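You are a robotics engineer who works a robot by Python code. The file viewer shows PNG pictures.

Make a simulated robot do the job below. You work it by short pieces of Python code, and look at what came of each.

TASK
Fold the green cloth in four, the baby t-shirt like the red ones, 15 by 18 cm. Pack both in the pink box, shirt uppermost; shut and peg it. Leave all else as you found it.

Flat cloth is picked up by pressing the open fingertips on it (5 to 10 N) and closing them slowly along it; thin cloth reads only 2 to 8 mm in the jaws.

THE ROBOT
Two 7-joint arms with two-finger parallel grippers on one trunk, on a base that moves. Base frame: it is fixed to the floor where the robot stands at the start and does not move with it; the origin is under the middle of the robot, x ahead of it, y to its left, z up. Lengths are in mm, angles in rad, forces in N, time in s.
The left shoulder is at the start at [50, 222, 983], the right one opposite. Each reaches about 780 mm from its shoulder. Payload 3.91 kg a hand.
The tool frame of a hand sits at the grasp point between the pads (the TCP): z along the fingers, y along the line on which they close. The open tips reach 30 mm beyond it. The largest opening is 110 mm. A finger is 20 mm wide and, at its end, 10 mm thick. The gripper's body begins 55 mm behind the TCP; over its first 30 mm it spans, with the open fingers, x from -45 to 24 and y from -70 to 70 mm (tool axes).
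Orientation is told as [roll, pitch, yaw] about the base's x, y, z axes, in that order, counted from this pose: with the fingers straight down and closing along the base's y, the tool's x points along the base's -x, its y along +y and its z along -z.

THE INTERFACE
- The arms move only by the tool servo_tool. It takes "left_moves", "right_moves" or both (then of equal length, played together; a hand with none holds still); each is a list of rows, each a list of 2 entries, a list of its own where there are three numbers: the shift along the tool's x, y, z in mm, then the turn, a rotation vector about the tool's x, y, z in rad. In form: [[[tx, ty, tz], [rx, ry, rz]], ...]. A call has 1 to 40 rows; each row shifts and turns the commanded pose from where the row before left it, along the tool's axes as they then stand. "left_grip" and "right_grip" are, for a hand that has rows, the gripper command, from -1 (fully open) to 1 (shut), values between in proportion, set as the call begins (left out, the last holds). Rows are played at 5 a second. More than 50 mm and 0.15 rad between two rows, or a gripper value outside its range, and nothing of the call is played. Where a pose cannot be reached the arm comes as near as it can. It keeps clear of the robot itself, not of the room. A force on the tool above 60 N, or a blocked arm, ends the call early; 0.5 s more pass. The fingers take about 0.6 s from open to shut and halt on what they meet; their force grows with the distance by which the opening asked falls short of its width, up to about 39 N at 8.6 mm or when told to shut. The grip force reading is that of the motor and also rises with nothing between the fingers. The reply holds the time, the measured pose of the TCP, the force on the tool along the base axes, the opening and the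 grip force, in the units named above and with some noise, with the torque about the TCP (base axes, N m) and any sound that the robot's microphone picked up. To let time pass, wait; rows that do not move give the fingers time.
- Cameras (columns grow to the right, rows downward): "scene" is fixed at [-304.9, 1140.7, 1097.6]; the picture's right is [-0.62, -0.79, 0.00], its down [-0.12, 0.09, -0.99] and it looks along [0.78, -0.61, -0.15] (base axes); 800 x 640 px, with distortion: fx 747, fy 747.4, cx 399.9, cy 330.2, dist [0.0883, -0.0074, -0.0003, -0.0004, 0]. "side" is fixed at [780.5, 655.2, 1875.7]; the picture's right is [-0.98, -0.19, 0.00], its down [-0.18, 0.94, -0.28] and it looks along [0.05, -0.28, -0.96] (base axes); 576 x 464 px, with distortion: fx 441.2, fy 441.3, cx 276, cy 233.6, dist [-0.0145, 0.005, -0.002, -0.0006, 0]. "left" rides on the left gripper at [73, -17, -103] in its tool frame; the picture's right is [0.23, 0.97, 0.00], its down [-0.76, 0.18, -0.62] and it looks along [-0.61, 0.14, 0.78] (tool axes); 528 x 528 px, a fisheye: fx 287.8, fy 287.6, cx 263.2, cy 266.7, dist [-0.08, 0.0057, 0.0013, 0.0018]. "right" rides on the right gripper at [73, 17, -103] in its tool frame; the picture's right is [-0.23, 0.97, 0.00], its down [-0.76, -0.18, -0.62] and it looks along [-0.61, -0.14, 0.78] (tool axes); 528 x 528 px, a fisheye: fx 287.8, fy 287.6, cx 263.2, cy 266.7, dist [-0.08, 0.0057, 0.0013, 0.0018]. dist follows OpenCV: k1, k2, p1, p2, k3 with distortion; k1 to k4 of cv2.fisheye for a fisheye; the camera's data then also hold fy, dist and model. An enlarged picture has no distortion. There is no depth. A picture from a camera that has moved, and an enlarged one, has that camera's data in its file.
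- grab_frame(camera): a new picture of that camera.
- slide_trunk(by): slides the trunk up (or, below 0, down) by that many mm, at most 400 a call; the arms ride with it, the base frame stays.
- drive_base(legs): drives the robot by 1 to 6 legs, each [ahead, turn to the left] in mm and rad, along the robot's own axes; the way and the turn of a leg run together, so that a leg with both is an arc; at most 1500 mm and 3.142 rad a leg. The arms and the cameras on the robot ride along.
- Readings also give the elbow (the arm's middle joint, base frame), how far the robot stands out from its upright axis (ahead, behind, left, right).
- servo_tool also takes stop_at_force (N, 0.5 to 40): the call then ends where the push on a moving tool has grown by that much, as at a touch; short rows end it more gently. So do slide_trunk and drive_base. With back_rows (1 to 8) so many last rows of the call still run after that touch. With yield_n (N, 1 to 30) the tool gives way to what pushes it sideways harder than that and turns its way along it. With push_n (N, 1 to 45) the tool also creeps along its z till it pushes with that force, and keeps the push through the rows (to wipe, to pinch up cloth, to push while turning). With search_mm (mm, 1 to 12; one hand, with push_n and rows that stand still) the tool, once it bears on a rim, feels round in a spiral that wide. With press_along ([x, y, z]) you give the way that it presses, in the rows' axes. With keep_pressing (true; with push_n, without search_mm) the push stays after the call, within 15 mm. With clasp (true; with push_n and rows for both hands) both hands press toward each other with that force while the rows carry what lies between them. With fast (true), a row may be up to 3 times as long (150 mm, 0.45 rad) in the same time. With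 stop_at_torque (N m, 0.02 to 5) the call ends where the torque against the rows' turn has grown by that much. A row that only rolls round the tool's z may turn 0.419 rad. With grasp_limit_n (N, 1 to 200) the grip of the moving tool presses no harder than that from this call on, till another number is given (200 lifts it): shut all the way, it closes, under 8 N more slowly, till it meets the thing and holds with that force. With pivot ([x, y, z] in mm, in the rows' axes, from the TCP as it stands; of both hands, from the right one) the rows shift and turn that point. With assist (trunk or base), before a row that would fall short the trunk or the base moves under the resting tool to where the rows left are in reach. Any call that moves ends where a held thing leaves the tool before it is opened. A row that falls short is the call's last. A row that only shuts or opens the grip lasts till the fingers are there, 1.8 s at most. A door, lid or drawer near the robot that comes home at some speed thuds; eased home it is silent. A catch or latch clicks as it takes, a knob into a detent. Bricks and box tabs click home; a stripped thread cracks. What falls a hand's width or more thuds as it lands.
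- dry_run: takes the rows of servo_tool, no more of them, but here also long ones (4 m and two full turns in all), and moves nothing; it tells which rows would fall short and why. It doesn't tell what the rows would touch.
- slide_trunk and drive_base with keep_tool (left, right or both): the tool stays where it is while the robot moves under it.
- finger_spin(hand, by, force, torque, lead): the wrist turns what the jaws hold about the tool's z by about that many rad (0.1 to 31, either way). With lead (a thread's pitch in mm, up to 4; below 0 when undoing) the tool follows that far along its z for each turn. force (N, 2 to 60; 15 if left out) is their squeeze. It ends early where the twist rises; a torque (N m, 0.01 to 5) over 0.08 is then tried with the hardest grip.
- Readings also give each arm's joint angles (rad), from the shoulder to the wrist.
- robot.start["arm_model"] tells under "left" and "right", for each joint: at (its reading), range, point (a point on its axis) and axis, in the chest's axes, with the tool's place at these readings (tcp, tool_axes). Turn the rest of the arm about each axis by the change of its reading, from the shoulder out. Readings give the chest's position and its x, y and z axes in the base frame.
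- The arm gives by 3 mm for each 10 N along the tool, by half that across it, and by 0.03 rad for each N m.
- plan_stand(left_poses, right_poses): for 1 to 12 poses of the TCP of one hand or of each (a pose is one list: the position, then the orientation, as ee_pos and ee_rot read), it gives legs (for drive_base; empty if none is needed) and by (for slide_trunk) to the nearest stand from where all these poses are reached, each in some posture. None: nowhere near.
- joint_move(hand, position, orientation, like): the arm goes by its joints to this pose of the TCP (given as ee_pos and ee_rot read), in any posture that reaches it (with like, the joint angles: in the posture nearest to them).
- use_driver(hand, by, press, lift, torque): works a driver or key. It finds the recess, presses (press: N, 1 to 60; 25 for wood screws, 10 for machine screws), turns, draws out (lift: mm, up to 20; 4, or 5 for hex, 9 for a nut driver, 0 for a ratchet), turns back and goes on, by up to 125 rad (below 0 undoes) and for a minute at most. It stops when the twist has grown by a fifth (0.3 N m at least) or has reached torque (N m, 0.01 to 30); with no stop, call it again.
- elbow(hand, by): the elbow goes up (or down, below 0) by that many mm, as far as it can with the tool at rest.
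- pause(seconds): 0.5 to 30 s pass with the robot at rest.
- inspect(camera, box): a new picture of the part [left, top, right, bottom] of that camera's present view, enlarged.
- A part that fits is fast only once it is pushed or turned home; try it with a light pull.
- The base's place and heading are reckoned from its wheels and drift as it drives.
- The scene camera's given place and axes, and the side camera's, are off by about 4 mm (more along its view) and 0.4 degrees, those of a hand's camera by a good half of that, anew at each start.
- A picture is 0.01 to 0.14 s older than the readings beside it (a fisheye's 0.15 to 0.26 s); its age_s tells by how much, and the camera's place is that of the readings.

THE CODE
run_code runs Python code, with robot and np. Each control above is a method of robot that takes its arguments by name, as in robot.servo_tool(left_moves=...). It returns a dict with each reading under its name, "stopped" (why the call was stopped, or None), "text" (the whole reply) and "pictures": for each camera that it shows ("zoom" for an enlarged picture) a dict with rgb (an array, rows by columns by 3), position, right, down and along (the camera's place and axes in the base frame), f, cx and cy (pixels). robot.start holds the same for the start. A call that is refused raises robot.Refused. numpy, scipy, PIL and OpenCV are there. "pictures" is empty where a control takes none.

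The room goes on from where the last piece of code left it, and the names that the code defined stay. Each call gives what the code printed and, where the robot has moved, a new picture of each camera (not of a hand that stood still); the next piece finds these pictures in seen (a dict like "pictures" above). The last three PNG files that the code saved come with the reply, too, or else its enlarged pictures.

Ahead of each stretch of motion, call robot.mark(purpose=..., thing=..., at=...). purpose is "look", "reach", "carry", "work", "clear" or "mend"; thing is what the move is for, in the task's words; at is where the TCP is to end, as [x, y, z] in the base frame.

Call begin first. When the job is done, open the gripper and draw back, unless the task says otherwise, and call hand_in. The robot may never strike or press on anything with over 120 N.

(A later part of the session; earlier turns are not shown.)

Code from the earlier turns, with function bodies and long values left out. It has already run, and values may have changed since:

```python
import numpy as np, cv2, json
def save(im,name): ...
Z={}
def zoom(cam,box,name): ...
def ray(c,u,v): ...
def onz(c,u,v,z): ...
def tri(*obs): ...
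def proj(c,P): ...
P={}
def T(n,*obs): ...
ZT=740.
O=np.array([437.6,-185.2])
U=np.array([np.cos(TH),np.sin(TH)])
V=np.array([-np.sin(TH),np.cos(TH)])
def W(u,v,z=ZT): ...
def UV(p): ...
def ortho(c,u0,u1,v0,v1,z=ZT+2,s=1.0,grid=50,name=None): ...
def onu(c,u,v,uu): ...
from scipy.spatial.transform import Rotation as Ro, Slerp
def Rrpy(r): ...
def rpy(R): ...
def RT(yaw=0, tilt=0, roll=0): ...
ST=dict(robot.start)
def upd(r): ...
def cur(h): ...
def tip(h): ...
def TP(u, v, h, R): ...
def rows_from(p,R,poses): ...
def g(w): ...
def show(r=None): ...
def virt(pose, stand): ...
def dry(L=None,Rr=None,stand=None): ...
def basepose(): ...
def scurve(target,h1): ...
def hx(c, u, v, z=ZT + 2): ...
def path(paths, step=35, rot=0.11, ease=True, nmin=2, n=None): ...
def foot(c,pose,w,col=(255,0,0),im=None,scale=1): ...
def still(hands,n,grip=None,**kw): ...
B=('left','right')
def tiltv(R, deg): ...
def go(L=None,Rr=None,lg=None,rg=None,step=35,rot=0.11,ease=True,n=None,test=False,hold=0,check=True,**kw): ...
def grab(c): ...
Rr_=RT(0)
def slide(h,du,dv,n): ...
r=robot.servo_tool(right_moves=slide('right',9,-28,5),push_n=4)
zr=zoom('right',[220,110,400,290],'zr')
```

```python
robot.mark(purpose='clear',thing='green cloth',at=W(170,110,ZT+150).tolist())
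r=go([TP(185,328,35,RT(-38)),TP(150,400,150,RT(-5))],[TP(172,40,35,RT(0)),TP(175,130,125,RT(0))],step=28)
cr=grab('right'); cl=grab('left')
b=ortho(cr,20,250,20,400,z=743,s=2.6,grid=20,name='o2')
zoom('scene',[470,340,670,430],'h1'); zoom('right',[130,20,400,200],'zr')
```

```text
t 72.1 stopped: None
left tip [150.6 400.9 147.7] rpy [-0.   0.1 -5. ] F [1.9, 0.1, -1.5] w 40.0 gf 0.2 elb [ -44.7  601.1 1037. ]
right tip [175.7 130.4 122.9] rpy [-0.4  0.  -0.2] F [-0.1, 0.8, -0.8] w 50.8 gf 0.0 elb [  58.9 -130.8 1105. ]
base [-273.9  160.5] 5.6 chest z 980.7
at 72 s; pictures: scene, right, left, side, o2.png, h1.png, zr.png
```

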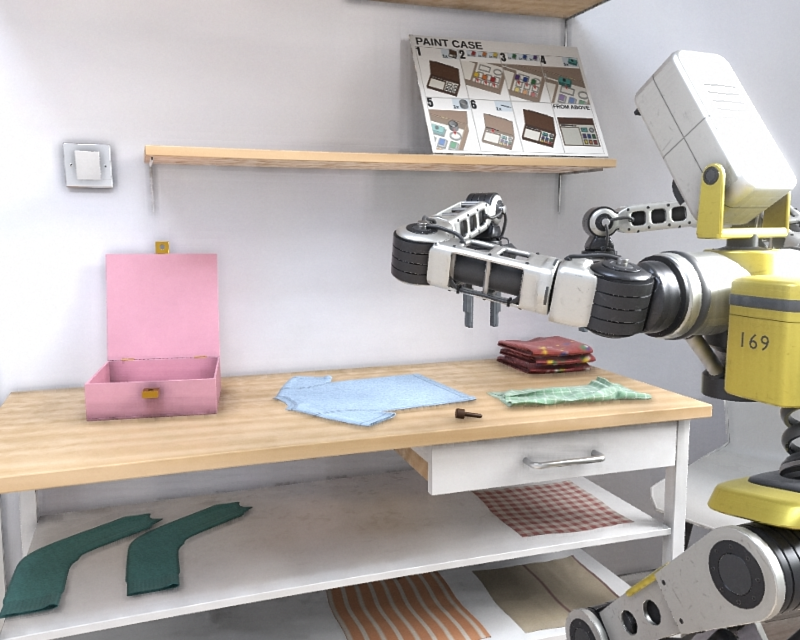

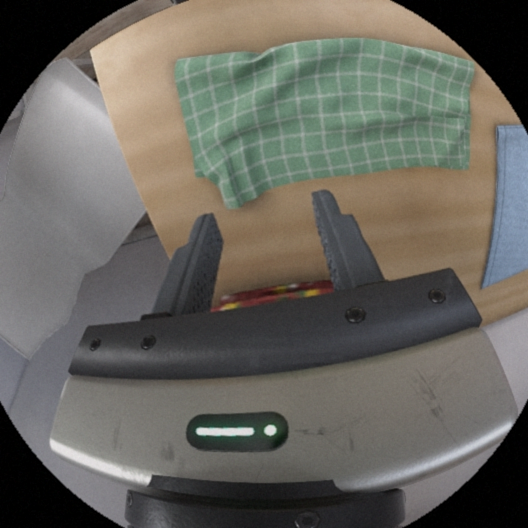

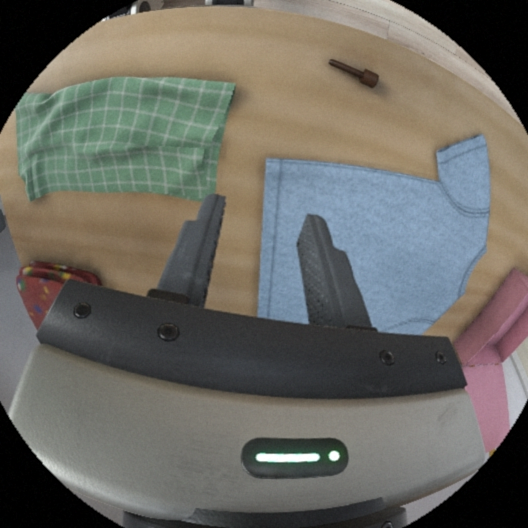

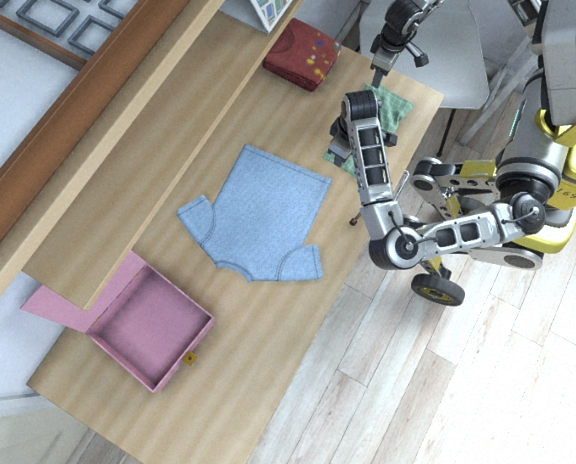

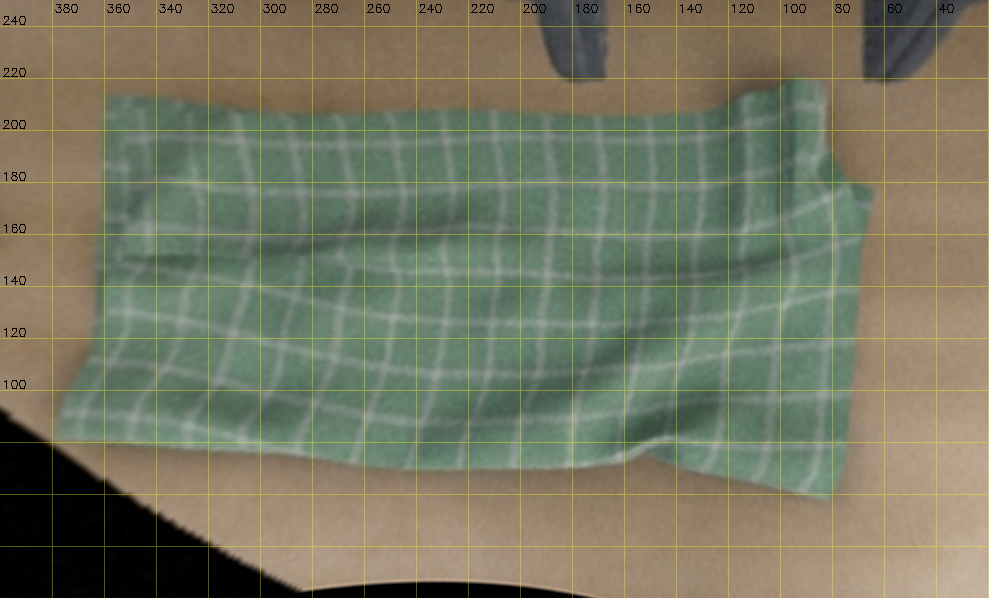

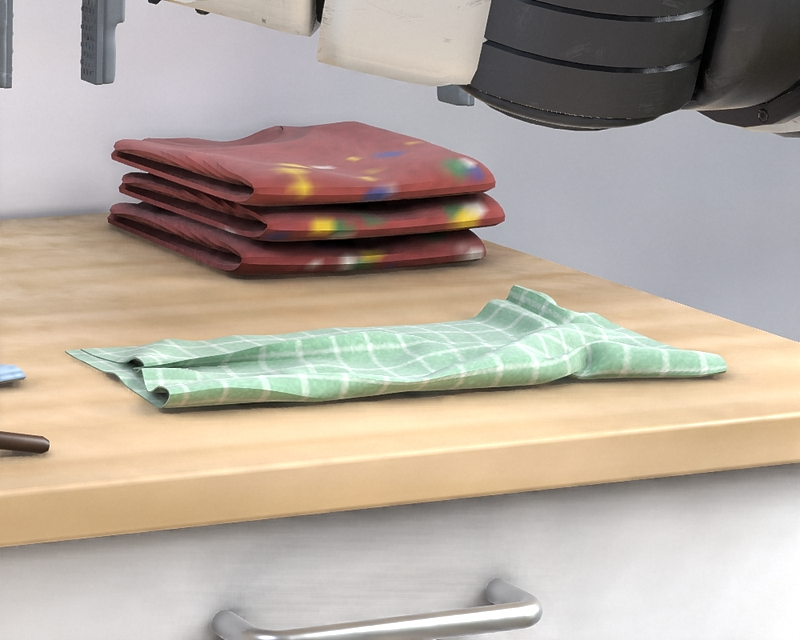

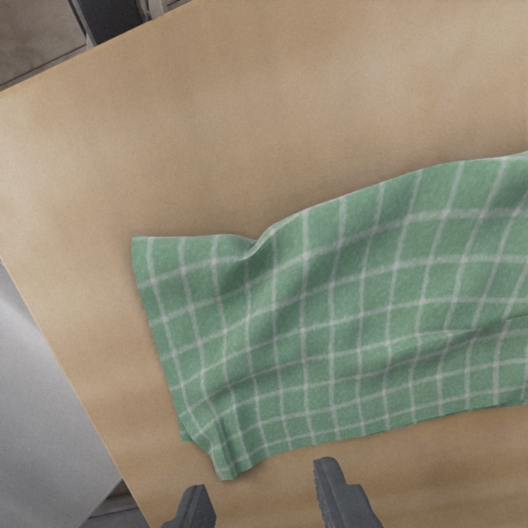

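```python
Rm=RT(-6); gM=(140,214)
robot.mark(purpose='reach',thing='green cloth',at=W(*gM,ZT+32).tolist())
r=go([TP(140,430,170,RT(0)),TP(130,450,180,RT(0))],[TP(150,200,60,Rm),TP(*gM,6,Rm)],rg=g(60),step=25)
r=still(['right'],5,push_n=8)
b0=ortho(grab('left'),20,250,20,400,z=743,s=2,grid=20,name='o1')
robot.mark(purpose='work',thing='green cloth',at=W(*gM,ZT+32).tolist())
r=still(['right'],2,grip=g(32),push_n=8)
b1=ortho(grab('left'),20,250,20,400,z=743,s=2,grid=20,name='o2')
zoom('scene',[470,340,670,430],'h1')
```

```text
t 74.2 stopped: None
left tip [129.1 449.5 180. ] rpy [-0.1  0.  -0. ] F [1.2, -1.4, 1.2] w 40.0 gf 0.1 elb [ -81.9  626.4 1051. ]
right tip [139.7 213.3   5.5] rpy [-0.2  0.  -6.2] F [-1.0, 0.5, 0.5] w 59.7 gf 0.0 elb [  86.1  -52.7 1060. ]
base [-273.9  160.5] 5.6 chest z 981.1
t 75.3 stopped: None
left tip [129.2 449.4 179.7] rpy [ 0.  0. -0.] F [1.4, -0.9, 1.4] w 40.0 gf 0.0 elb [ -80.7  625.8 1051. ]
right tip [140.2 213.6   1.7] rpy [ 0.  -0.1 -6.2] F [-1.7, -1.6, 9.1] w 59.7 gf 0.0 elb [  86.1  -52.7 1058. ]
base [-273.9  160.5] 5.6 chest z 981.1
t 80.7 stopped: None
left tip [129.3 449.6 179.9] rpy [ 0.  0. -0.] F [1.3, -1.1, 1.4] w 40.0 gf 0.0 elb [ -80.7  625.8 1051. ]
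right tip [140.7 213.9   1.7] rpy [ 0.1 -0.4 -6.2] F [0.4, 1.1, 8.0] w 32.2 gf 0.5 elb [  86.5  -53.7 1058. ]
base [-273.9  160.5] 5.6 chest z 981.1
at 81 s; pictures: scene, right, left, side, o1.png, o2.png, h1.png
```

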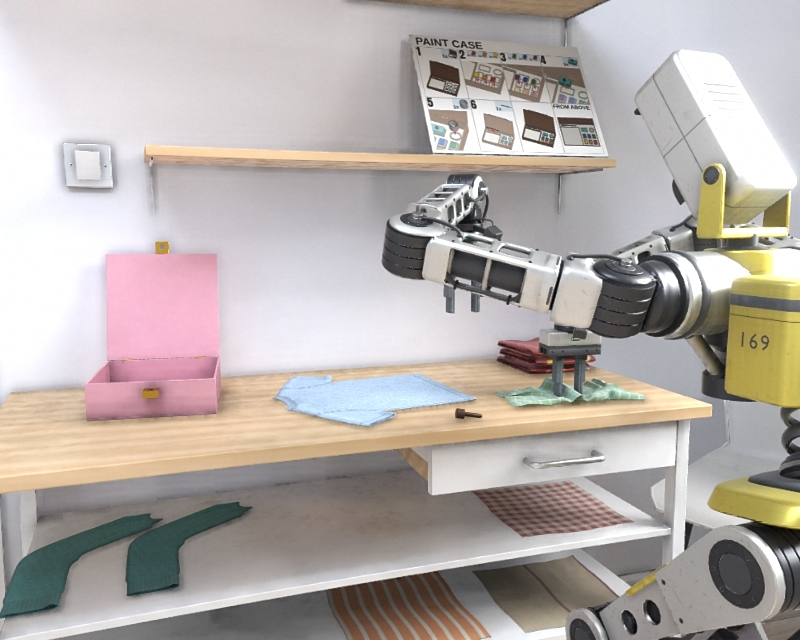

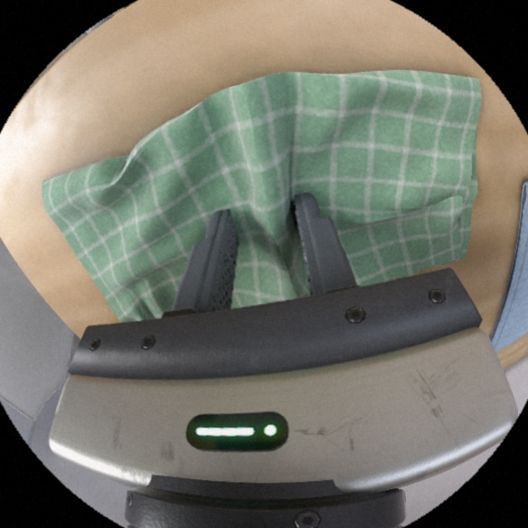

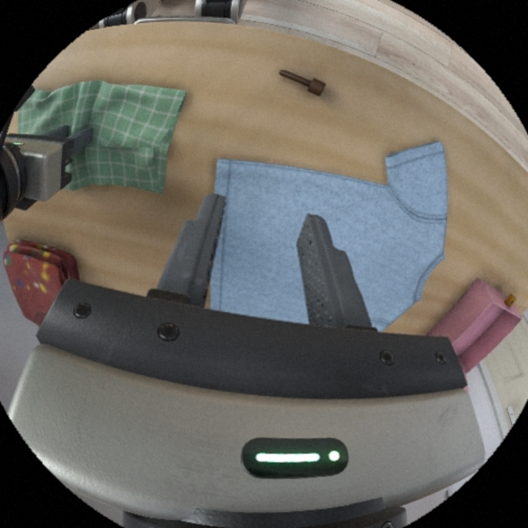

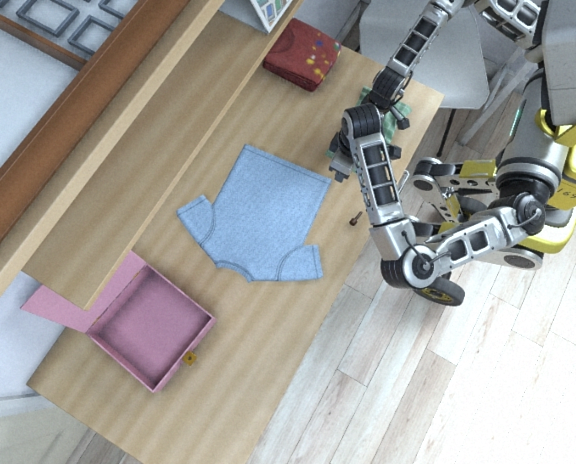

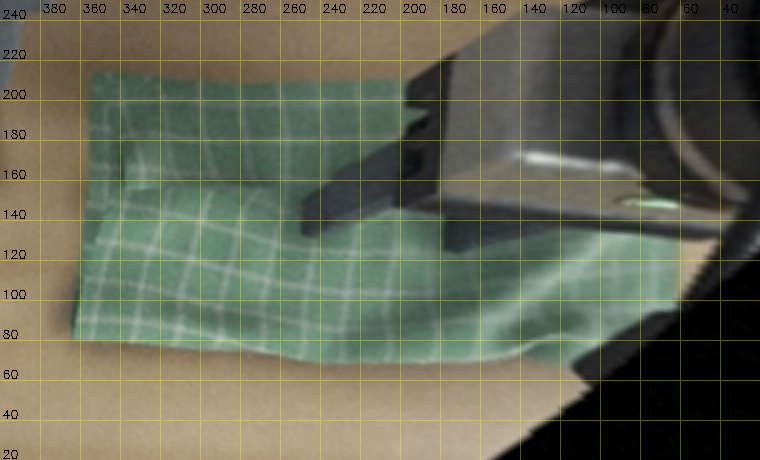

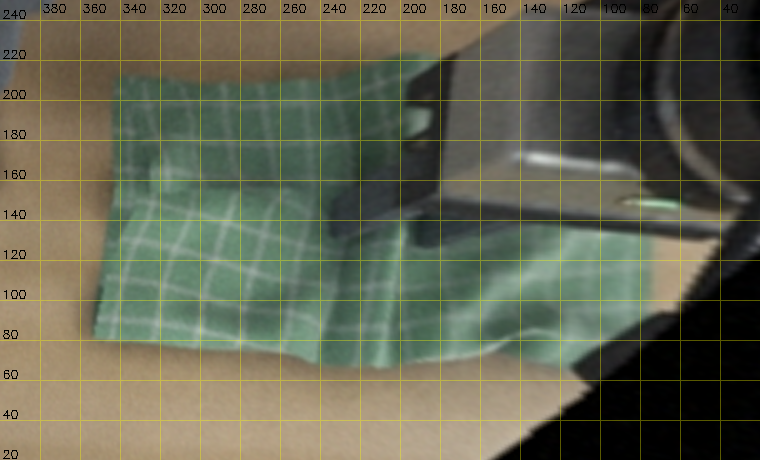

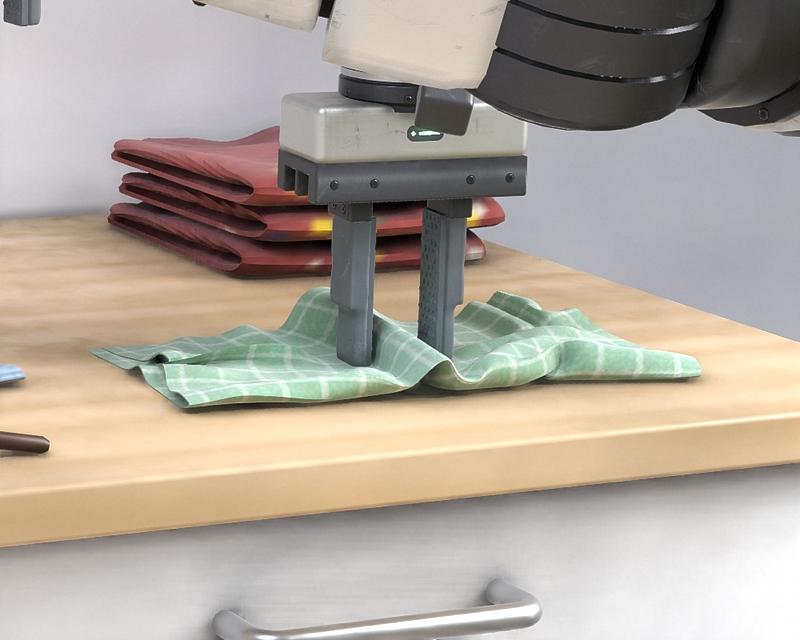

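```python
r=still(['right'],2,grip=1,push_n=8)
zoom('scene',[470,340,670,430],'h1'); zoom('right',[120,60,420,300],'zr')
```

```text
t 82.3 stopped: None
left tip [129.1 449.6 180. ] rpy [ 0.  0. -0.] F [1.4, -1.1, 1.4] w 40.0 gf 0.1 elb [ -80.7  625.8 1051. ]
right tip [141.1 214.6   1.7] rpy [ 0.3 -0.3 -6.2] F [-0.4, 1.0, 8.6] w 2.3 gf 29.6 elb [  87.4  -53.4 1058. ]
base [-273.9  160.5] 5.6 chest z 981.1
at 82 s; pictures: scene, right, side, h1.png, zr.png
```

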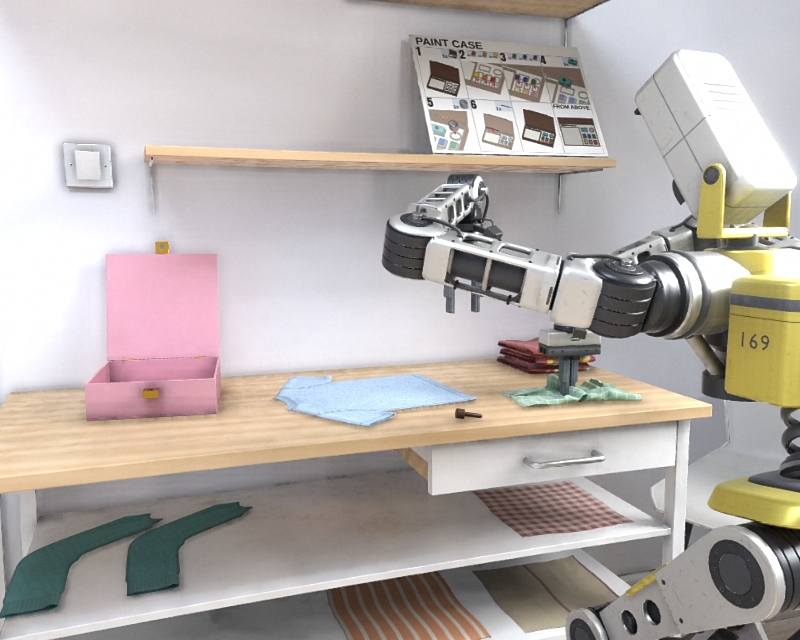

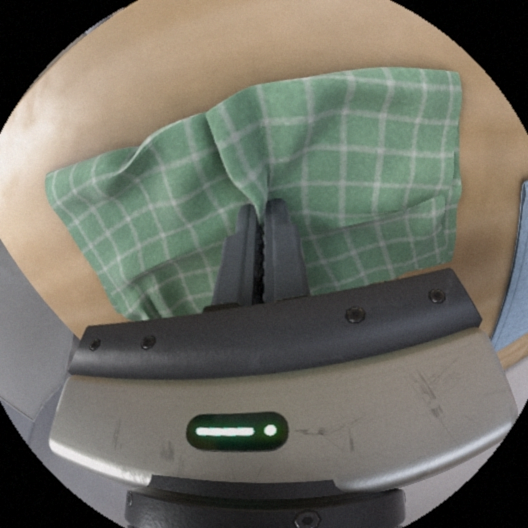

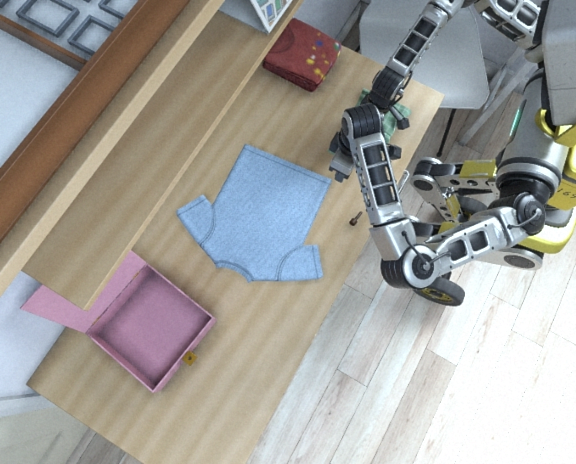

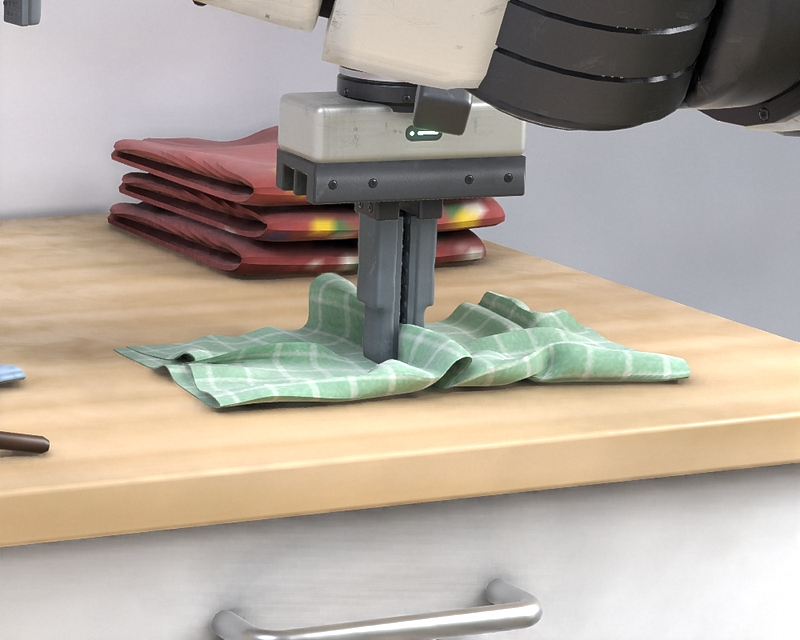

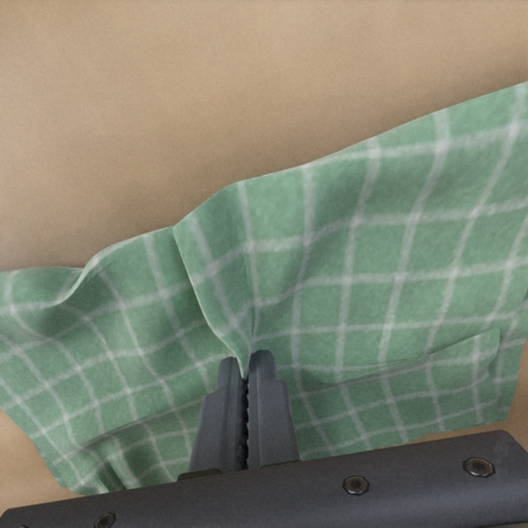

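```python
robot.mark(purpose='work',thing='green cloth',at=W(141,215,ZT+110).tolist())
r=go(None,[TP(141,215,80,Rm)],step=14)
zoom('scene',[470,310,670,430],'h1'); zoom('right',[120,60,420,300],'zr'); zoom('left',[10,50,210,230],'zl')
```

```text
t 84.3 stopped: None
left tip [129.6 449.7 180. ] rpy [ 0.  0. -0.] F [0.7, -0.5, 1.8] w 40.0 gf 0.0 elb [ -80.7  625.8 1052. ]
right tip [140.6 214.8  76. ] rpy [-0.3  0.4 -6.1] F [-0.9, -1.5, 0.1] w 2.3 gf 30.4 elb [  76.1  -60.4 1089. ]
base [-273.9  160.5] 5.6 chest z 981.1
at 84 s; pictures: scene, right, side, h1.png, zr.png, zl.png
```

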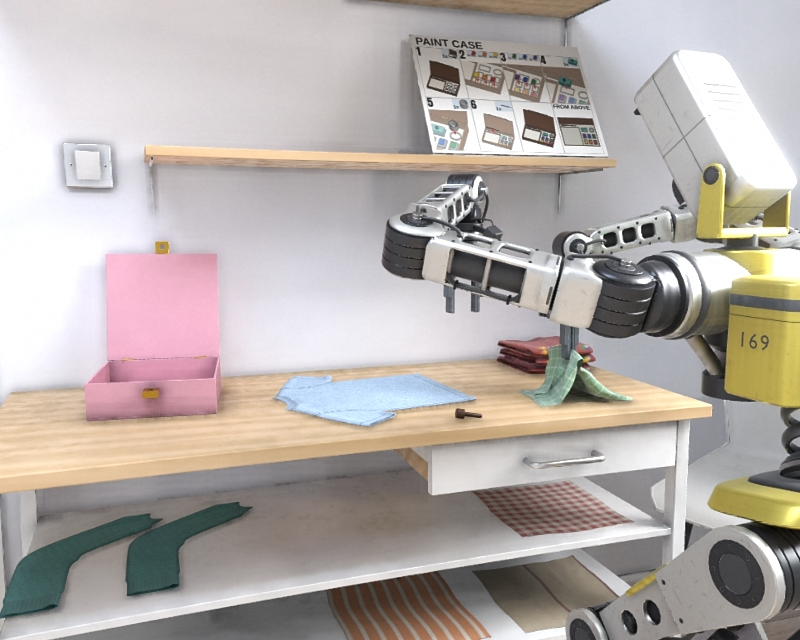

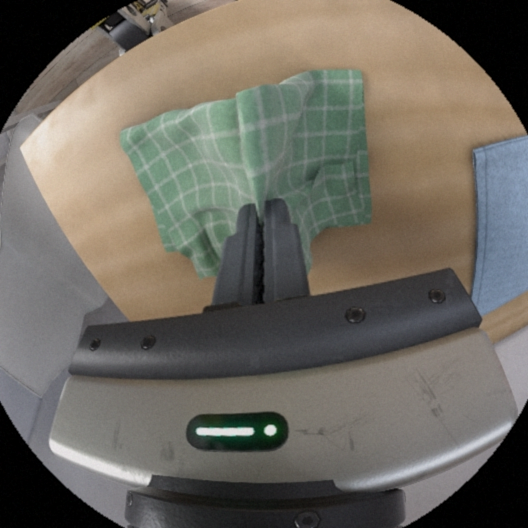

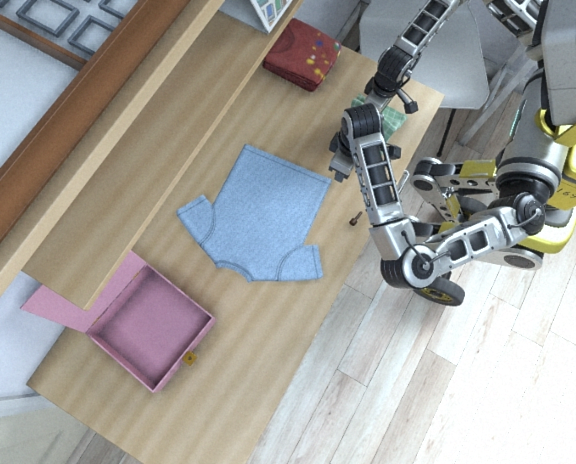

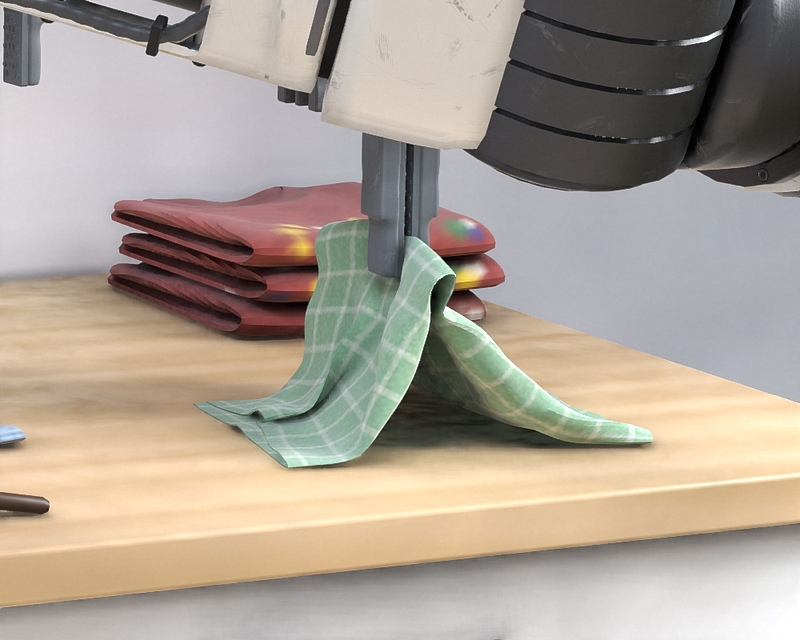

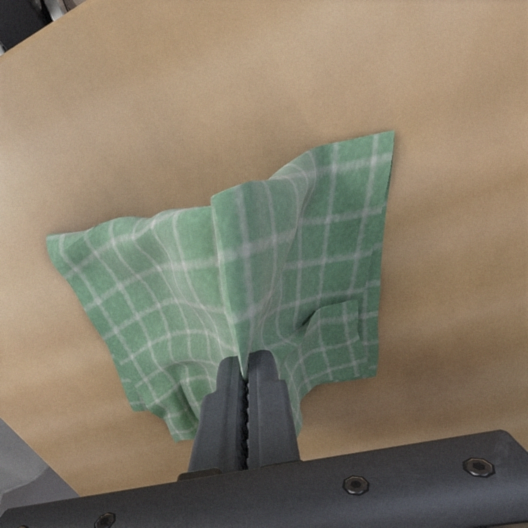

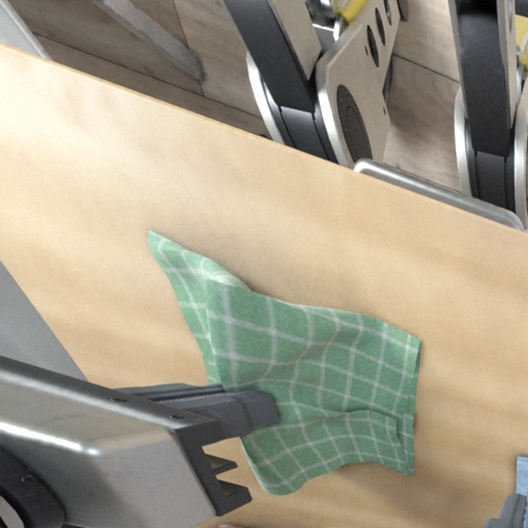

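```python
AM=robot.start['arm_model']
def fk(h,q):
    m=AM[h]; R=np.eye(3); t=np.zeros(3); pts=[]
    for i in range(7):
        a=np.array(m['axis'][i]); a/=np.linalg.norm(a); p=np.array(m['point'][i])
        pts.append(R@p+t)
        Ri=Ro.from_rotvec(a*(q[i]-m['at'][i])).as_matrix()
        t=R@(p-Ri@p)+t; R=R@Ri
    return R@np.array(m['tcp'])+t, R@np.array(m['tool_axes']).T, pts
for h in B:
    p,R,pts=fk(h,ST[h+'_joint angles']); C=np.array(ST['chest axes']).T
    print(C@p+ST['chest position'],ST[h+'_ee_pos'],np.round(C@R-cur(h)[1],2).max())
m=AM['left']; pp=np.array(m['point']); print(np.linalg.norm(pp[3]-pp[1]),np.linalg.norm(pp[5]-pp[3]),np.linalg.norm(np.array(m['tcp'])-pp[5]))
print('max',max(np.linalg.norm(fk('left',[2,0.5,-1.6,e,-1,1.6,-2])[2][5]-pp[1]) for e in np.linspace(0.035,1,30)))
def tst(h,stand,pose,label=''):
    p,R=virt(pose,stand)
    r=robot.plan_stand(**{h+'_poses':[list(map(float,p))+list(map(float,rpy(R)))]})
    print(label,h,stand,{k:v for k,v in r.items() if k in('legs','by')})
for stand in[(-190,590,0),(-200,590,-20)]:
    tst('left',stand,TP(85,310,0,RT(90)),'cloth near')
    tst('left',stand,TP(140,270,0,RT(0)),'cloth right')
st=(-190,590,0)
tst('left',st,TP(440,670,0,RT(70)),'far sleeve'); tst('left',st,TP(410,700,0,RT(90)),'far sleeve2'); tst('right',st,TP(400,450,0,RT(-90)),'far hem')
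tst('left',st,TP(420,975,130,RT(82)),'box'); tst('left',st,TP(235,999,100,RT(20)),'hole')
```

```text
[705.7 198.1 949.8] [705.9, 198.3, 950.0] -0.0
[640.  -27.7 846.4] [640.4, -27.5, 846.0] -0.0
298.31877245657876 288.67715531368253 190.00013157890183
max 586.9948841500874
cloth near left (-190, 590, 0) {'legs': [[0.0, 1.107], [-167.7, 0.0], [0.0, -1.107]], 'by': 0.0}
cloth right left (-190, 590, 0) {'legs': [[0.0, -1.047]], 'by': 0.0}
cloth near left (-200, 590, -20) {'legs': [[0.0, -0.524]], 'by': 200.0}
cloth right left (-200, 590, -20) {'legs': [[0.0, -0.524]], 'by': 100.0}
far sleeve left (-190, 590, 0) {'legs': [[0.0, -0.524]], 'by': 0.0}
far sleeve2 left (-190, 590, 0) {'legs': [[0.0, -0.524]], 'by': 0.0}
far hem right (-190, 590, 0) {'legs': [[0.0, 0.524]], 'by': 0.0}
box left (-190, 590, 0) {'legs': [[0.0, -1.571], [-150.0, 0.0], [0.0, 1.047]], 'by': 0.0}
hole left (-190, 590, 0) {'legs': [], 'by': 0.0}
at 84 s; pictures: scene, side
```

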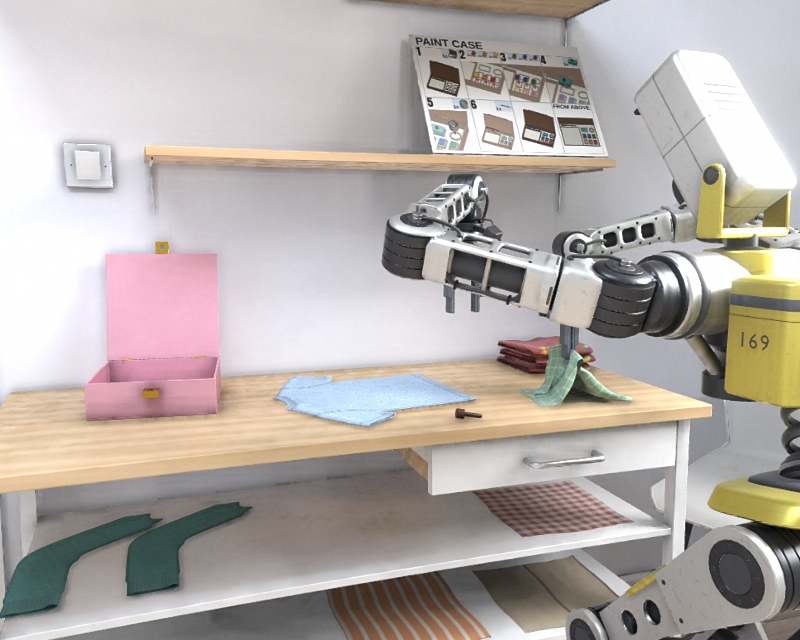

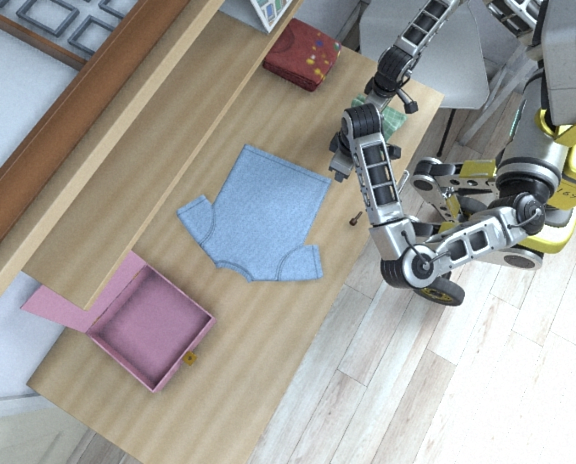

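```python
robot.mark(purpose='work',thing='green cloth',at=W(140,355,ZT+195).tolist())
r=go([TP(120,510,185,RT(8)),TP(100,590,190,RT(20))],[TP(141,235,150,RT(-5)),TP(142,355,168,RT(-2,0,8))],step=20)
zoom('scene',[440,280,640,430],'h1'); zoom('right',[120,60,420,300],'zr'); zoom('left',[0,60,200,260],'zl')
```

```text
t 87.5 stopped: None
left tip [100.2 590.1 190.3] rpy [ 0.1  0.3 19.9] F [0.4, -1.1, -0.4] w 40.0 gf 0.1 elb [-150.2  665.4 1031. ]
right tip [140.6 355.1 166.7] rpy [ 7.8 -0.3 -2. ] F [-0.3, -0.4, -1.2] w 2.3 gf 29.8 elb [  49.6   51.  1101. ]
base [-273.9  160.5] 5.6 chest z 981.1
at 89 s; pictures: scene, right, left, side, h1.png, zr.png, zl.png
```

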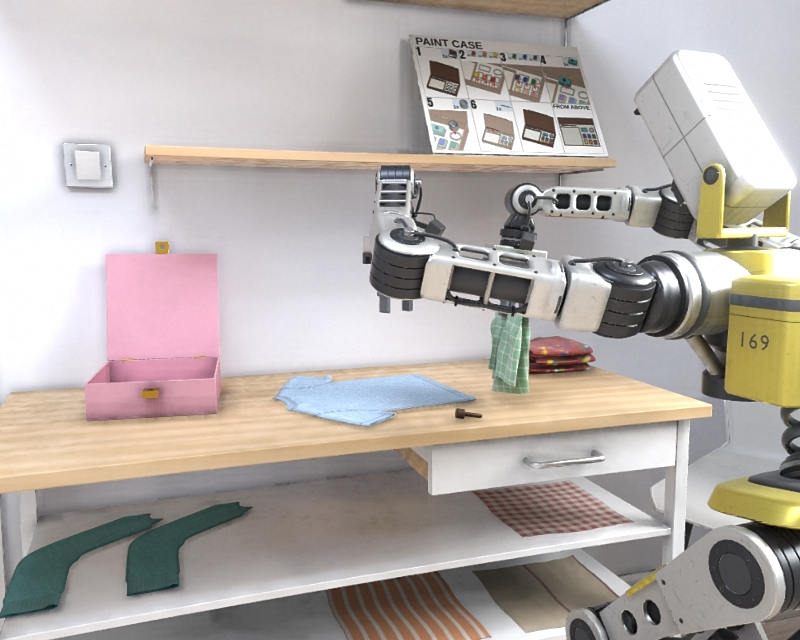

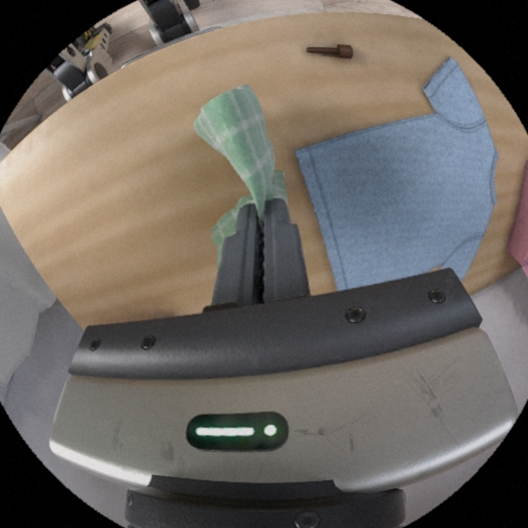

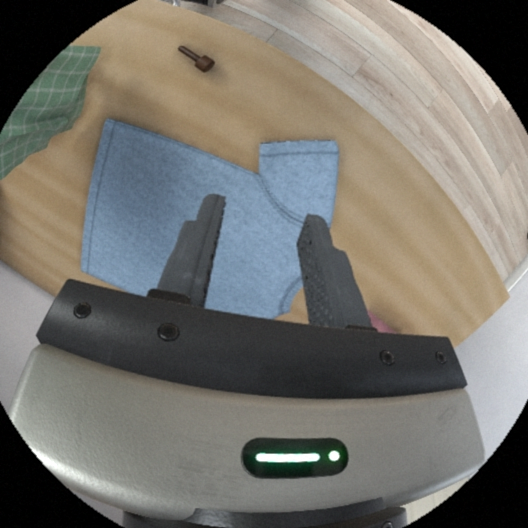

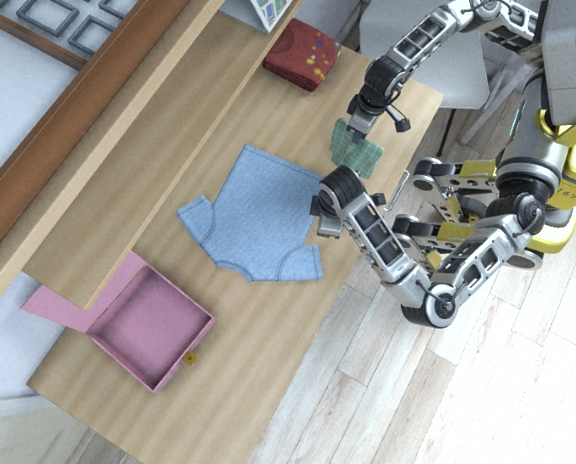

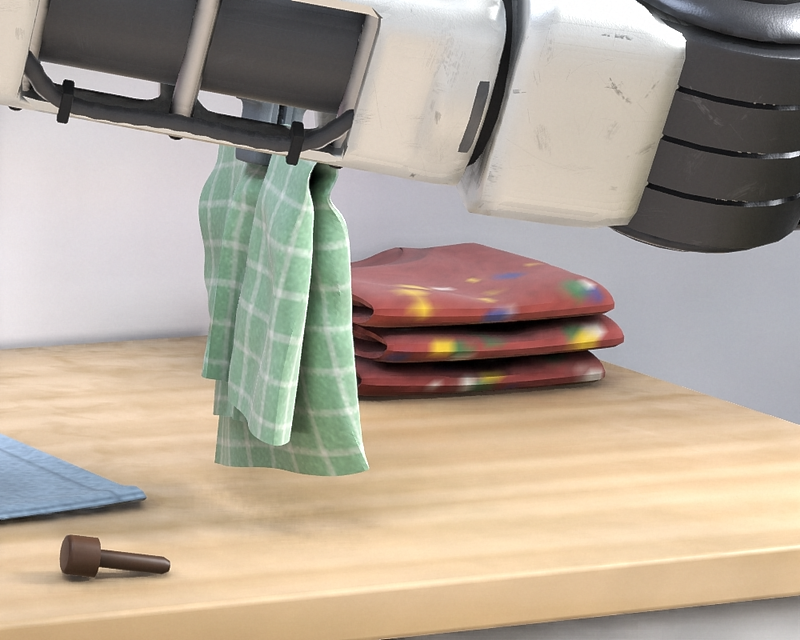

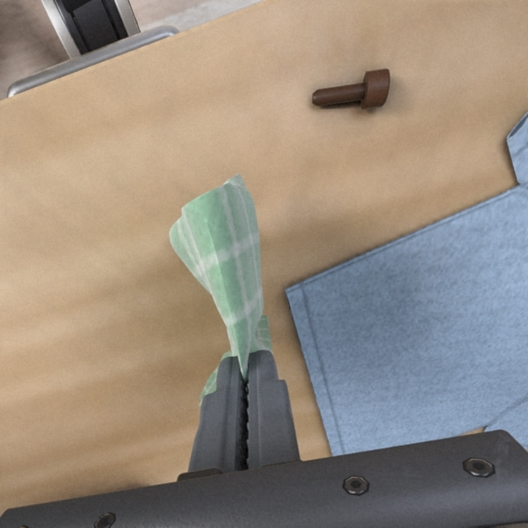

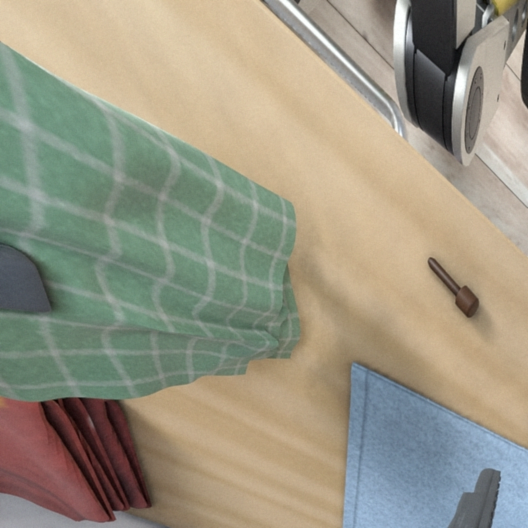

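```python
zoom('side',[315,105,400,190],'h4')
for n,a,b in[('left near',(288,445),(293,203)),('left far',(203,376),(245,375))]:
    p,e=tri((Z['h1'],*a),(Z['zl'],*b)); print(n,UV(p)-[0,0,ZT],e)
def onv(c,u,v,vv):
    o,d=ray(c,u,v); t=(vv-(o[:2]-O)@V)/(d[:2]@V); return UV(o+t*d)-[0,0,ZT]
for px in[(288,445),(368,469),(216,464),(203,376),(213,414),(330,475)]:
    print(px,[onv(Z['h1'],*px,vv) for vv in(335,350,365)])
```

```text
left near [ 66.8 376.4  52.2] [2.0, 2.0]
left far [202.4 350.5  57.2] [4.3, 4.3]
(288, 445) [array([148.5, 335. ,  30.5]), array([120.2, 350. ,  37.7]), array([ 91.9, 365. ,  45. ])]
(368, 469) [array([ 70.1, 335. ,  36.1]), array([ 43.6, 350. ,  43.2]), array([ 17. , 365. ,  50.3])]
(216, 464) [array([225.6, 335. ,   4. ]), array([195.6, 350. ,  11.8]), array([165.6, 365. ,  19.6])]
(203, 376) [array([242.3, 335. ,  46.5]), array([212. , 350. ,  53.4]), array([181.6, 365. ,  60.3])]
(213, 414) [array([230.1, 335. ,  29.1]), array([200. , 350. ,  36.4]), array([169.9, 365. ,  43.6])]
(330, 475) [array([105.9, 335. ,  25.2]), array([ 78.6, 350. ,  32.5]), array([ 51.2, 365. ,  39.9])]
at 89 s; pictures: h4.png
```

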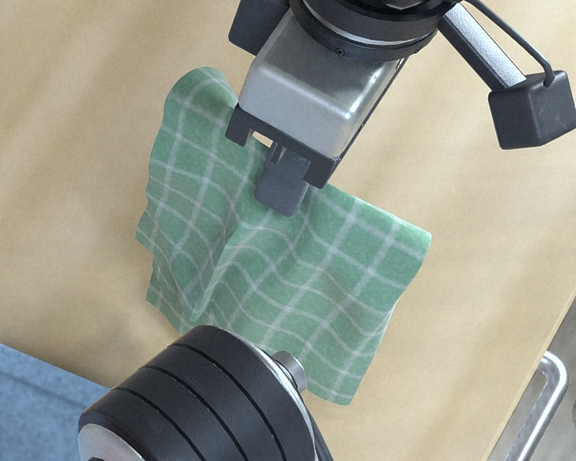

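```python
Rp=[TP(141,332,142,RT(-2,0,16)),TP(141,288,102,RT(-2,0,28)),TP(141,250,62,RT(-2,0,40)),TP(141,228,32,RT(-2,0,46))]
robot.mark(purpose='work',thing='green cloth',at=Rp[-1][0].tolist())
r=go(None,Rp,step=22,rot=0.08)
zoom('scene',[450,310,650,430],'h1'); zoom('side',[315,85,415,190],'h4')
```

```text
t 92.2 stopped: None
left tip [100.3 589.9 190.2] rpy [ 0.1  0.3 19.9] F [1.1, 2.1, 0.2] w 40.0 gf 0.2 elb [-152.5  665.7 1036. ]
right tip [141.2 227.5  31.5] rpy [46.1  0.  -1.6] F [0.2, -0.9, 1.2] w 2.3 gf 30.1 elb [  57.9 -201.9  986. ]
base [-273.9  160.5] 5.6 chest z 980.9
at 92 s; pictures: scene, right, side, h1.png, h4.png
```

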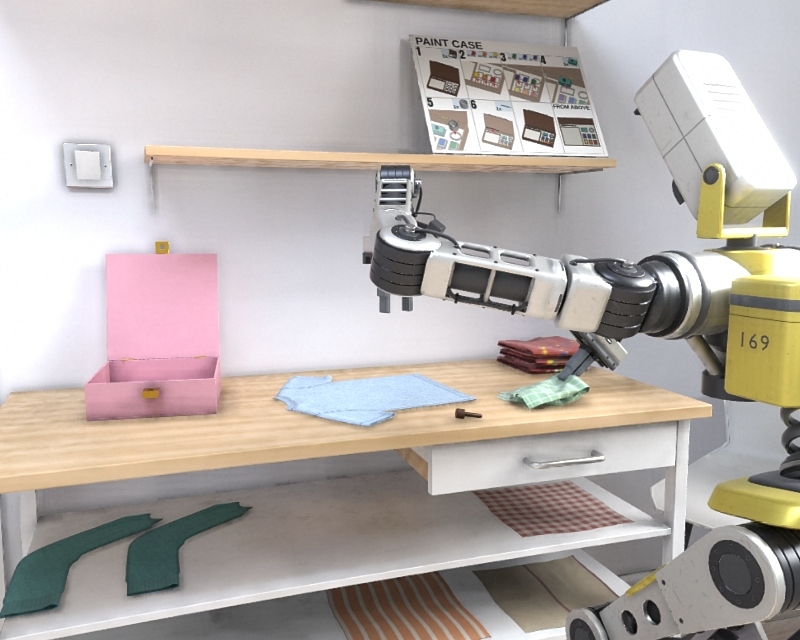

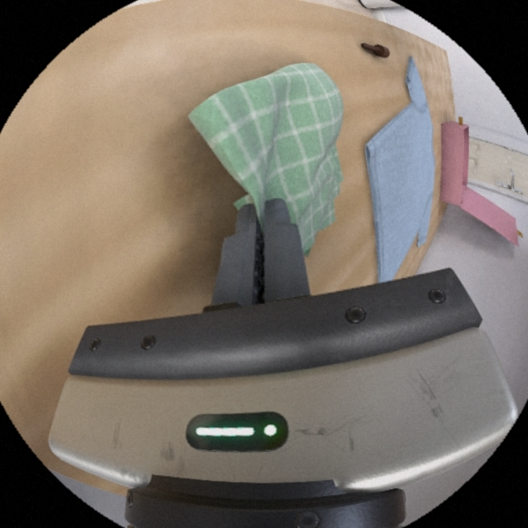

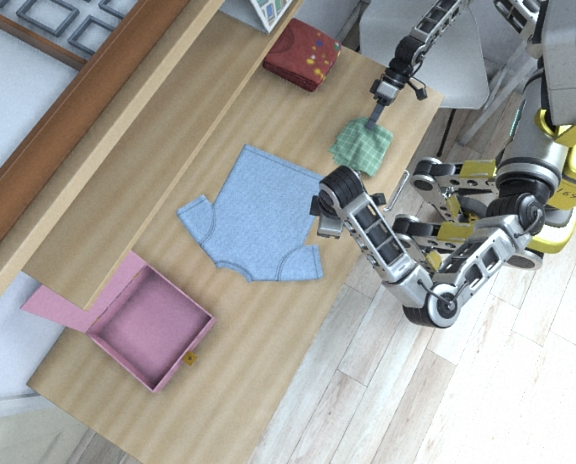

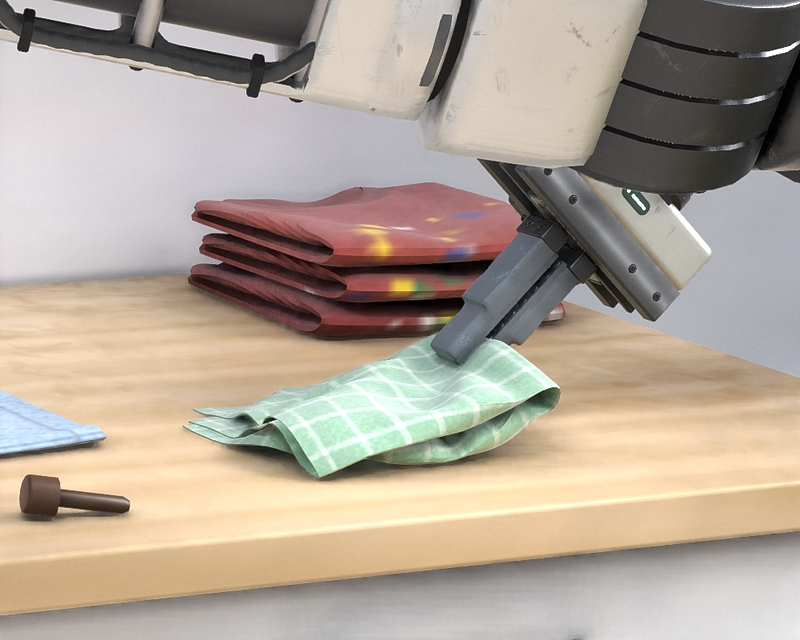

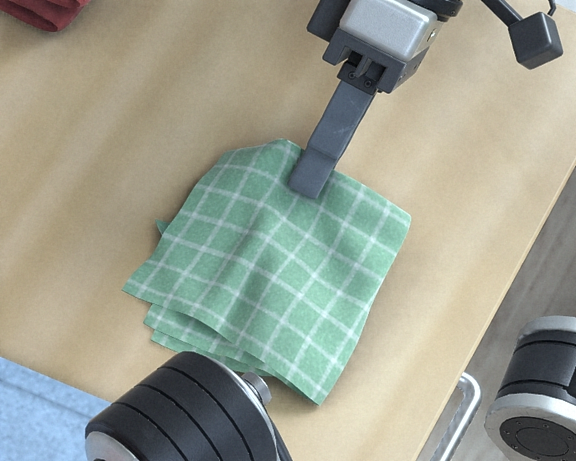

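```python
Rq=RT(-2,0,46)
robot.mark(purpose='clear',thing='green cloth',at=W(140,190,ZT+190).tolist())
r=go(None,[TP(141,224,28,Rq)],rg=g(22),n=2)
r=go(None,[TP(141,180,48,Rq),TP(138,165,100,RT(-2,0,30)),TP(135,190,170,RT(0,0,0))],step=22,rot=0.13)
cr=grab('right'); b=ortho(cr,20,250,120,420,z=745,s=2.6,grid=20,name='o2')
zoom('scene',[450,310,650,430],'h1'); zoom('side',[315,85,415,190],'h4')
```

```text
t 93.1 stopped: None
left tip [100.1 590.  190.3] rpy [ 0.1  0.3 19.9] F [1.0, 2.2, 0.5] w 40.0 gf 0.0 elb [-152.5  665.7 1036. ]
right tip [141.4 223.9  28.4] rpy [46.1  0.  -2.2] F [0.0, -2.0, 1.9] w 22.3 gf 0.2 elb [  56.7 -204.5  985. ]
base [-273.9  160.5] 5.6 chest z 980.9
t 95.9 stopped: None
left tip [100.2 589.8 190.4] rpy [ 0.1  0.3 19.9] F [1.3, 1.8, -0.1] w 40.0 gf 0.0 elb [-152.5  665.7 1036. ]
right tip [135.6 190.3 170.5] rpy [-0.1  0.  -0. ] F [-0.8, -1.2, 0.0] w 22.3 gf 0.1 elb [  56.4  -86.2 1128. ]
base [-273.9  160.5] 5.6 chest z 980.9
at 96 s; pictures: scene, right, side, o2.png, h1.png, h4.png
```

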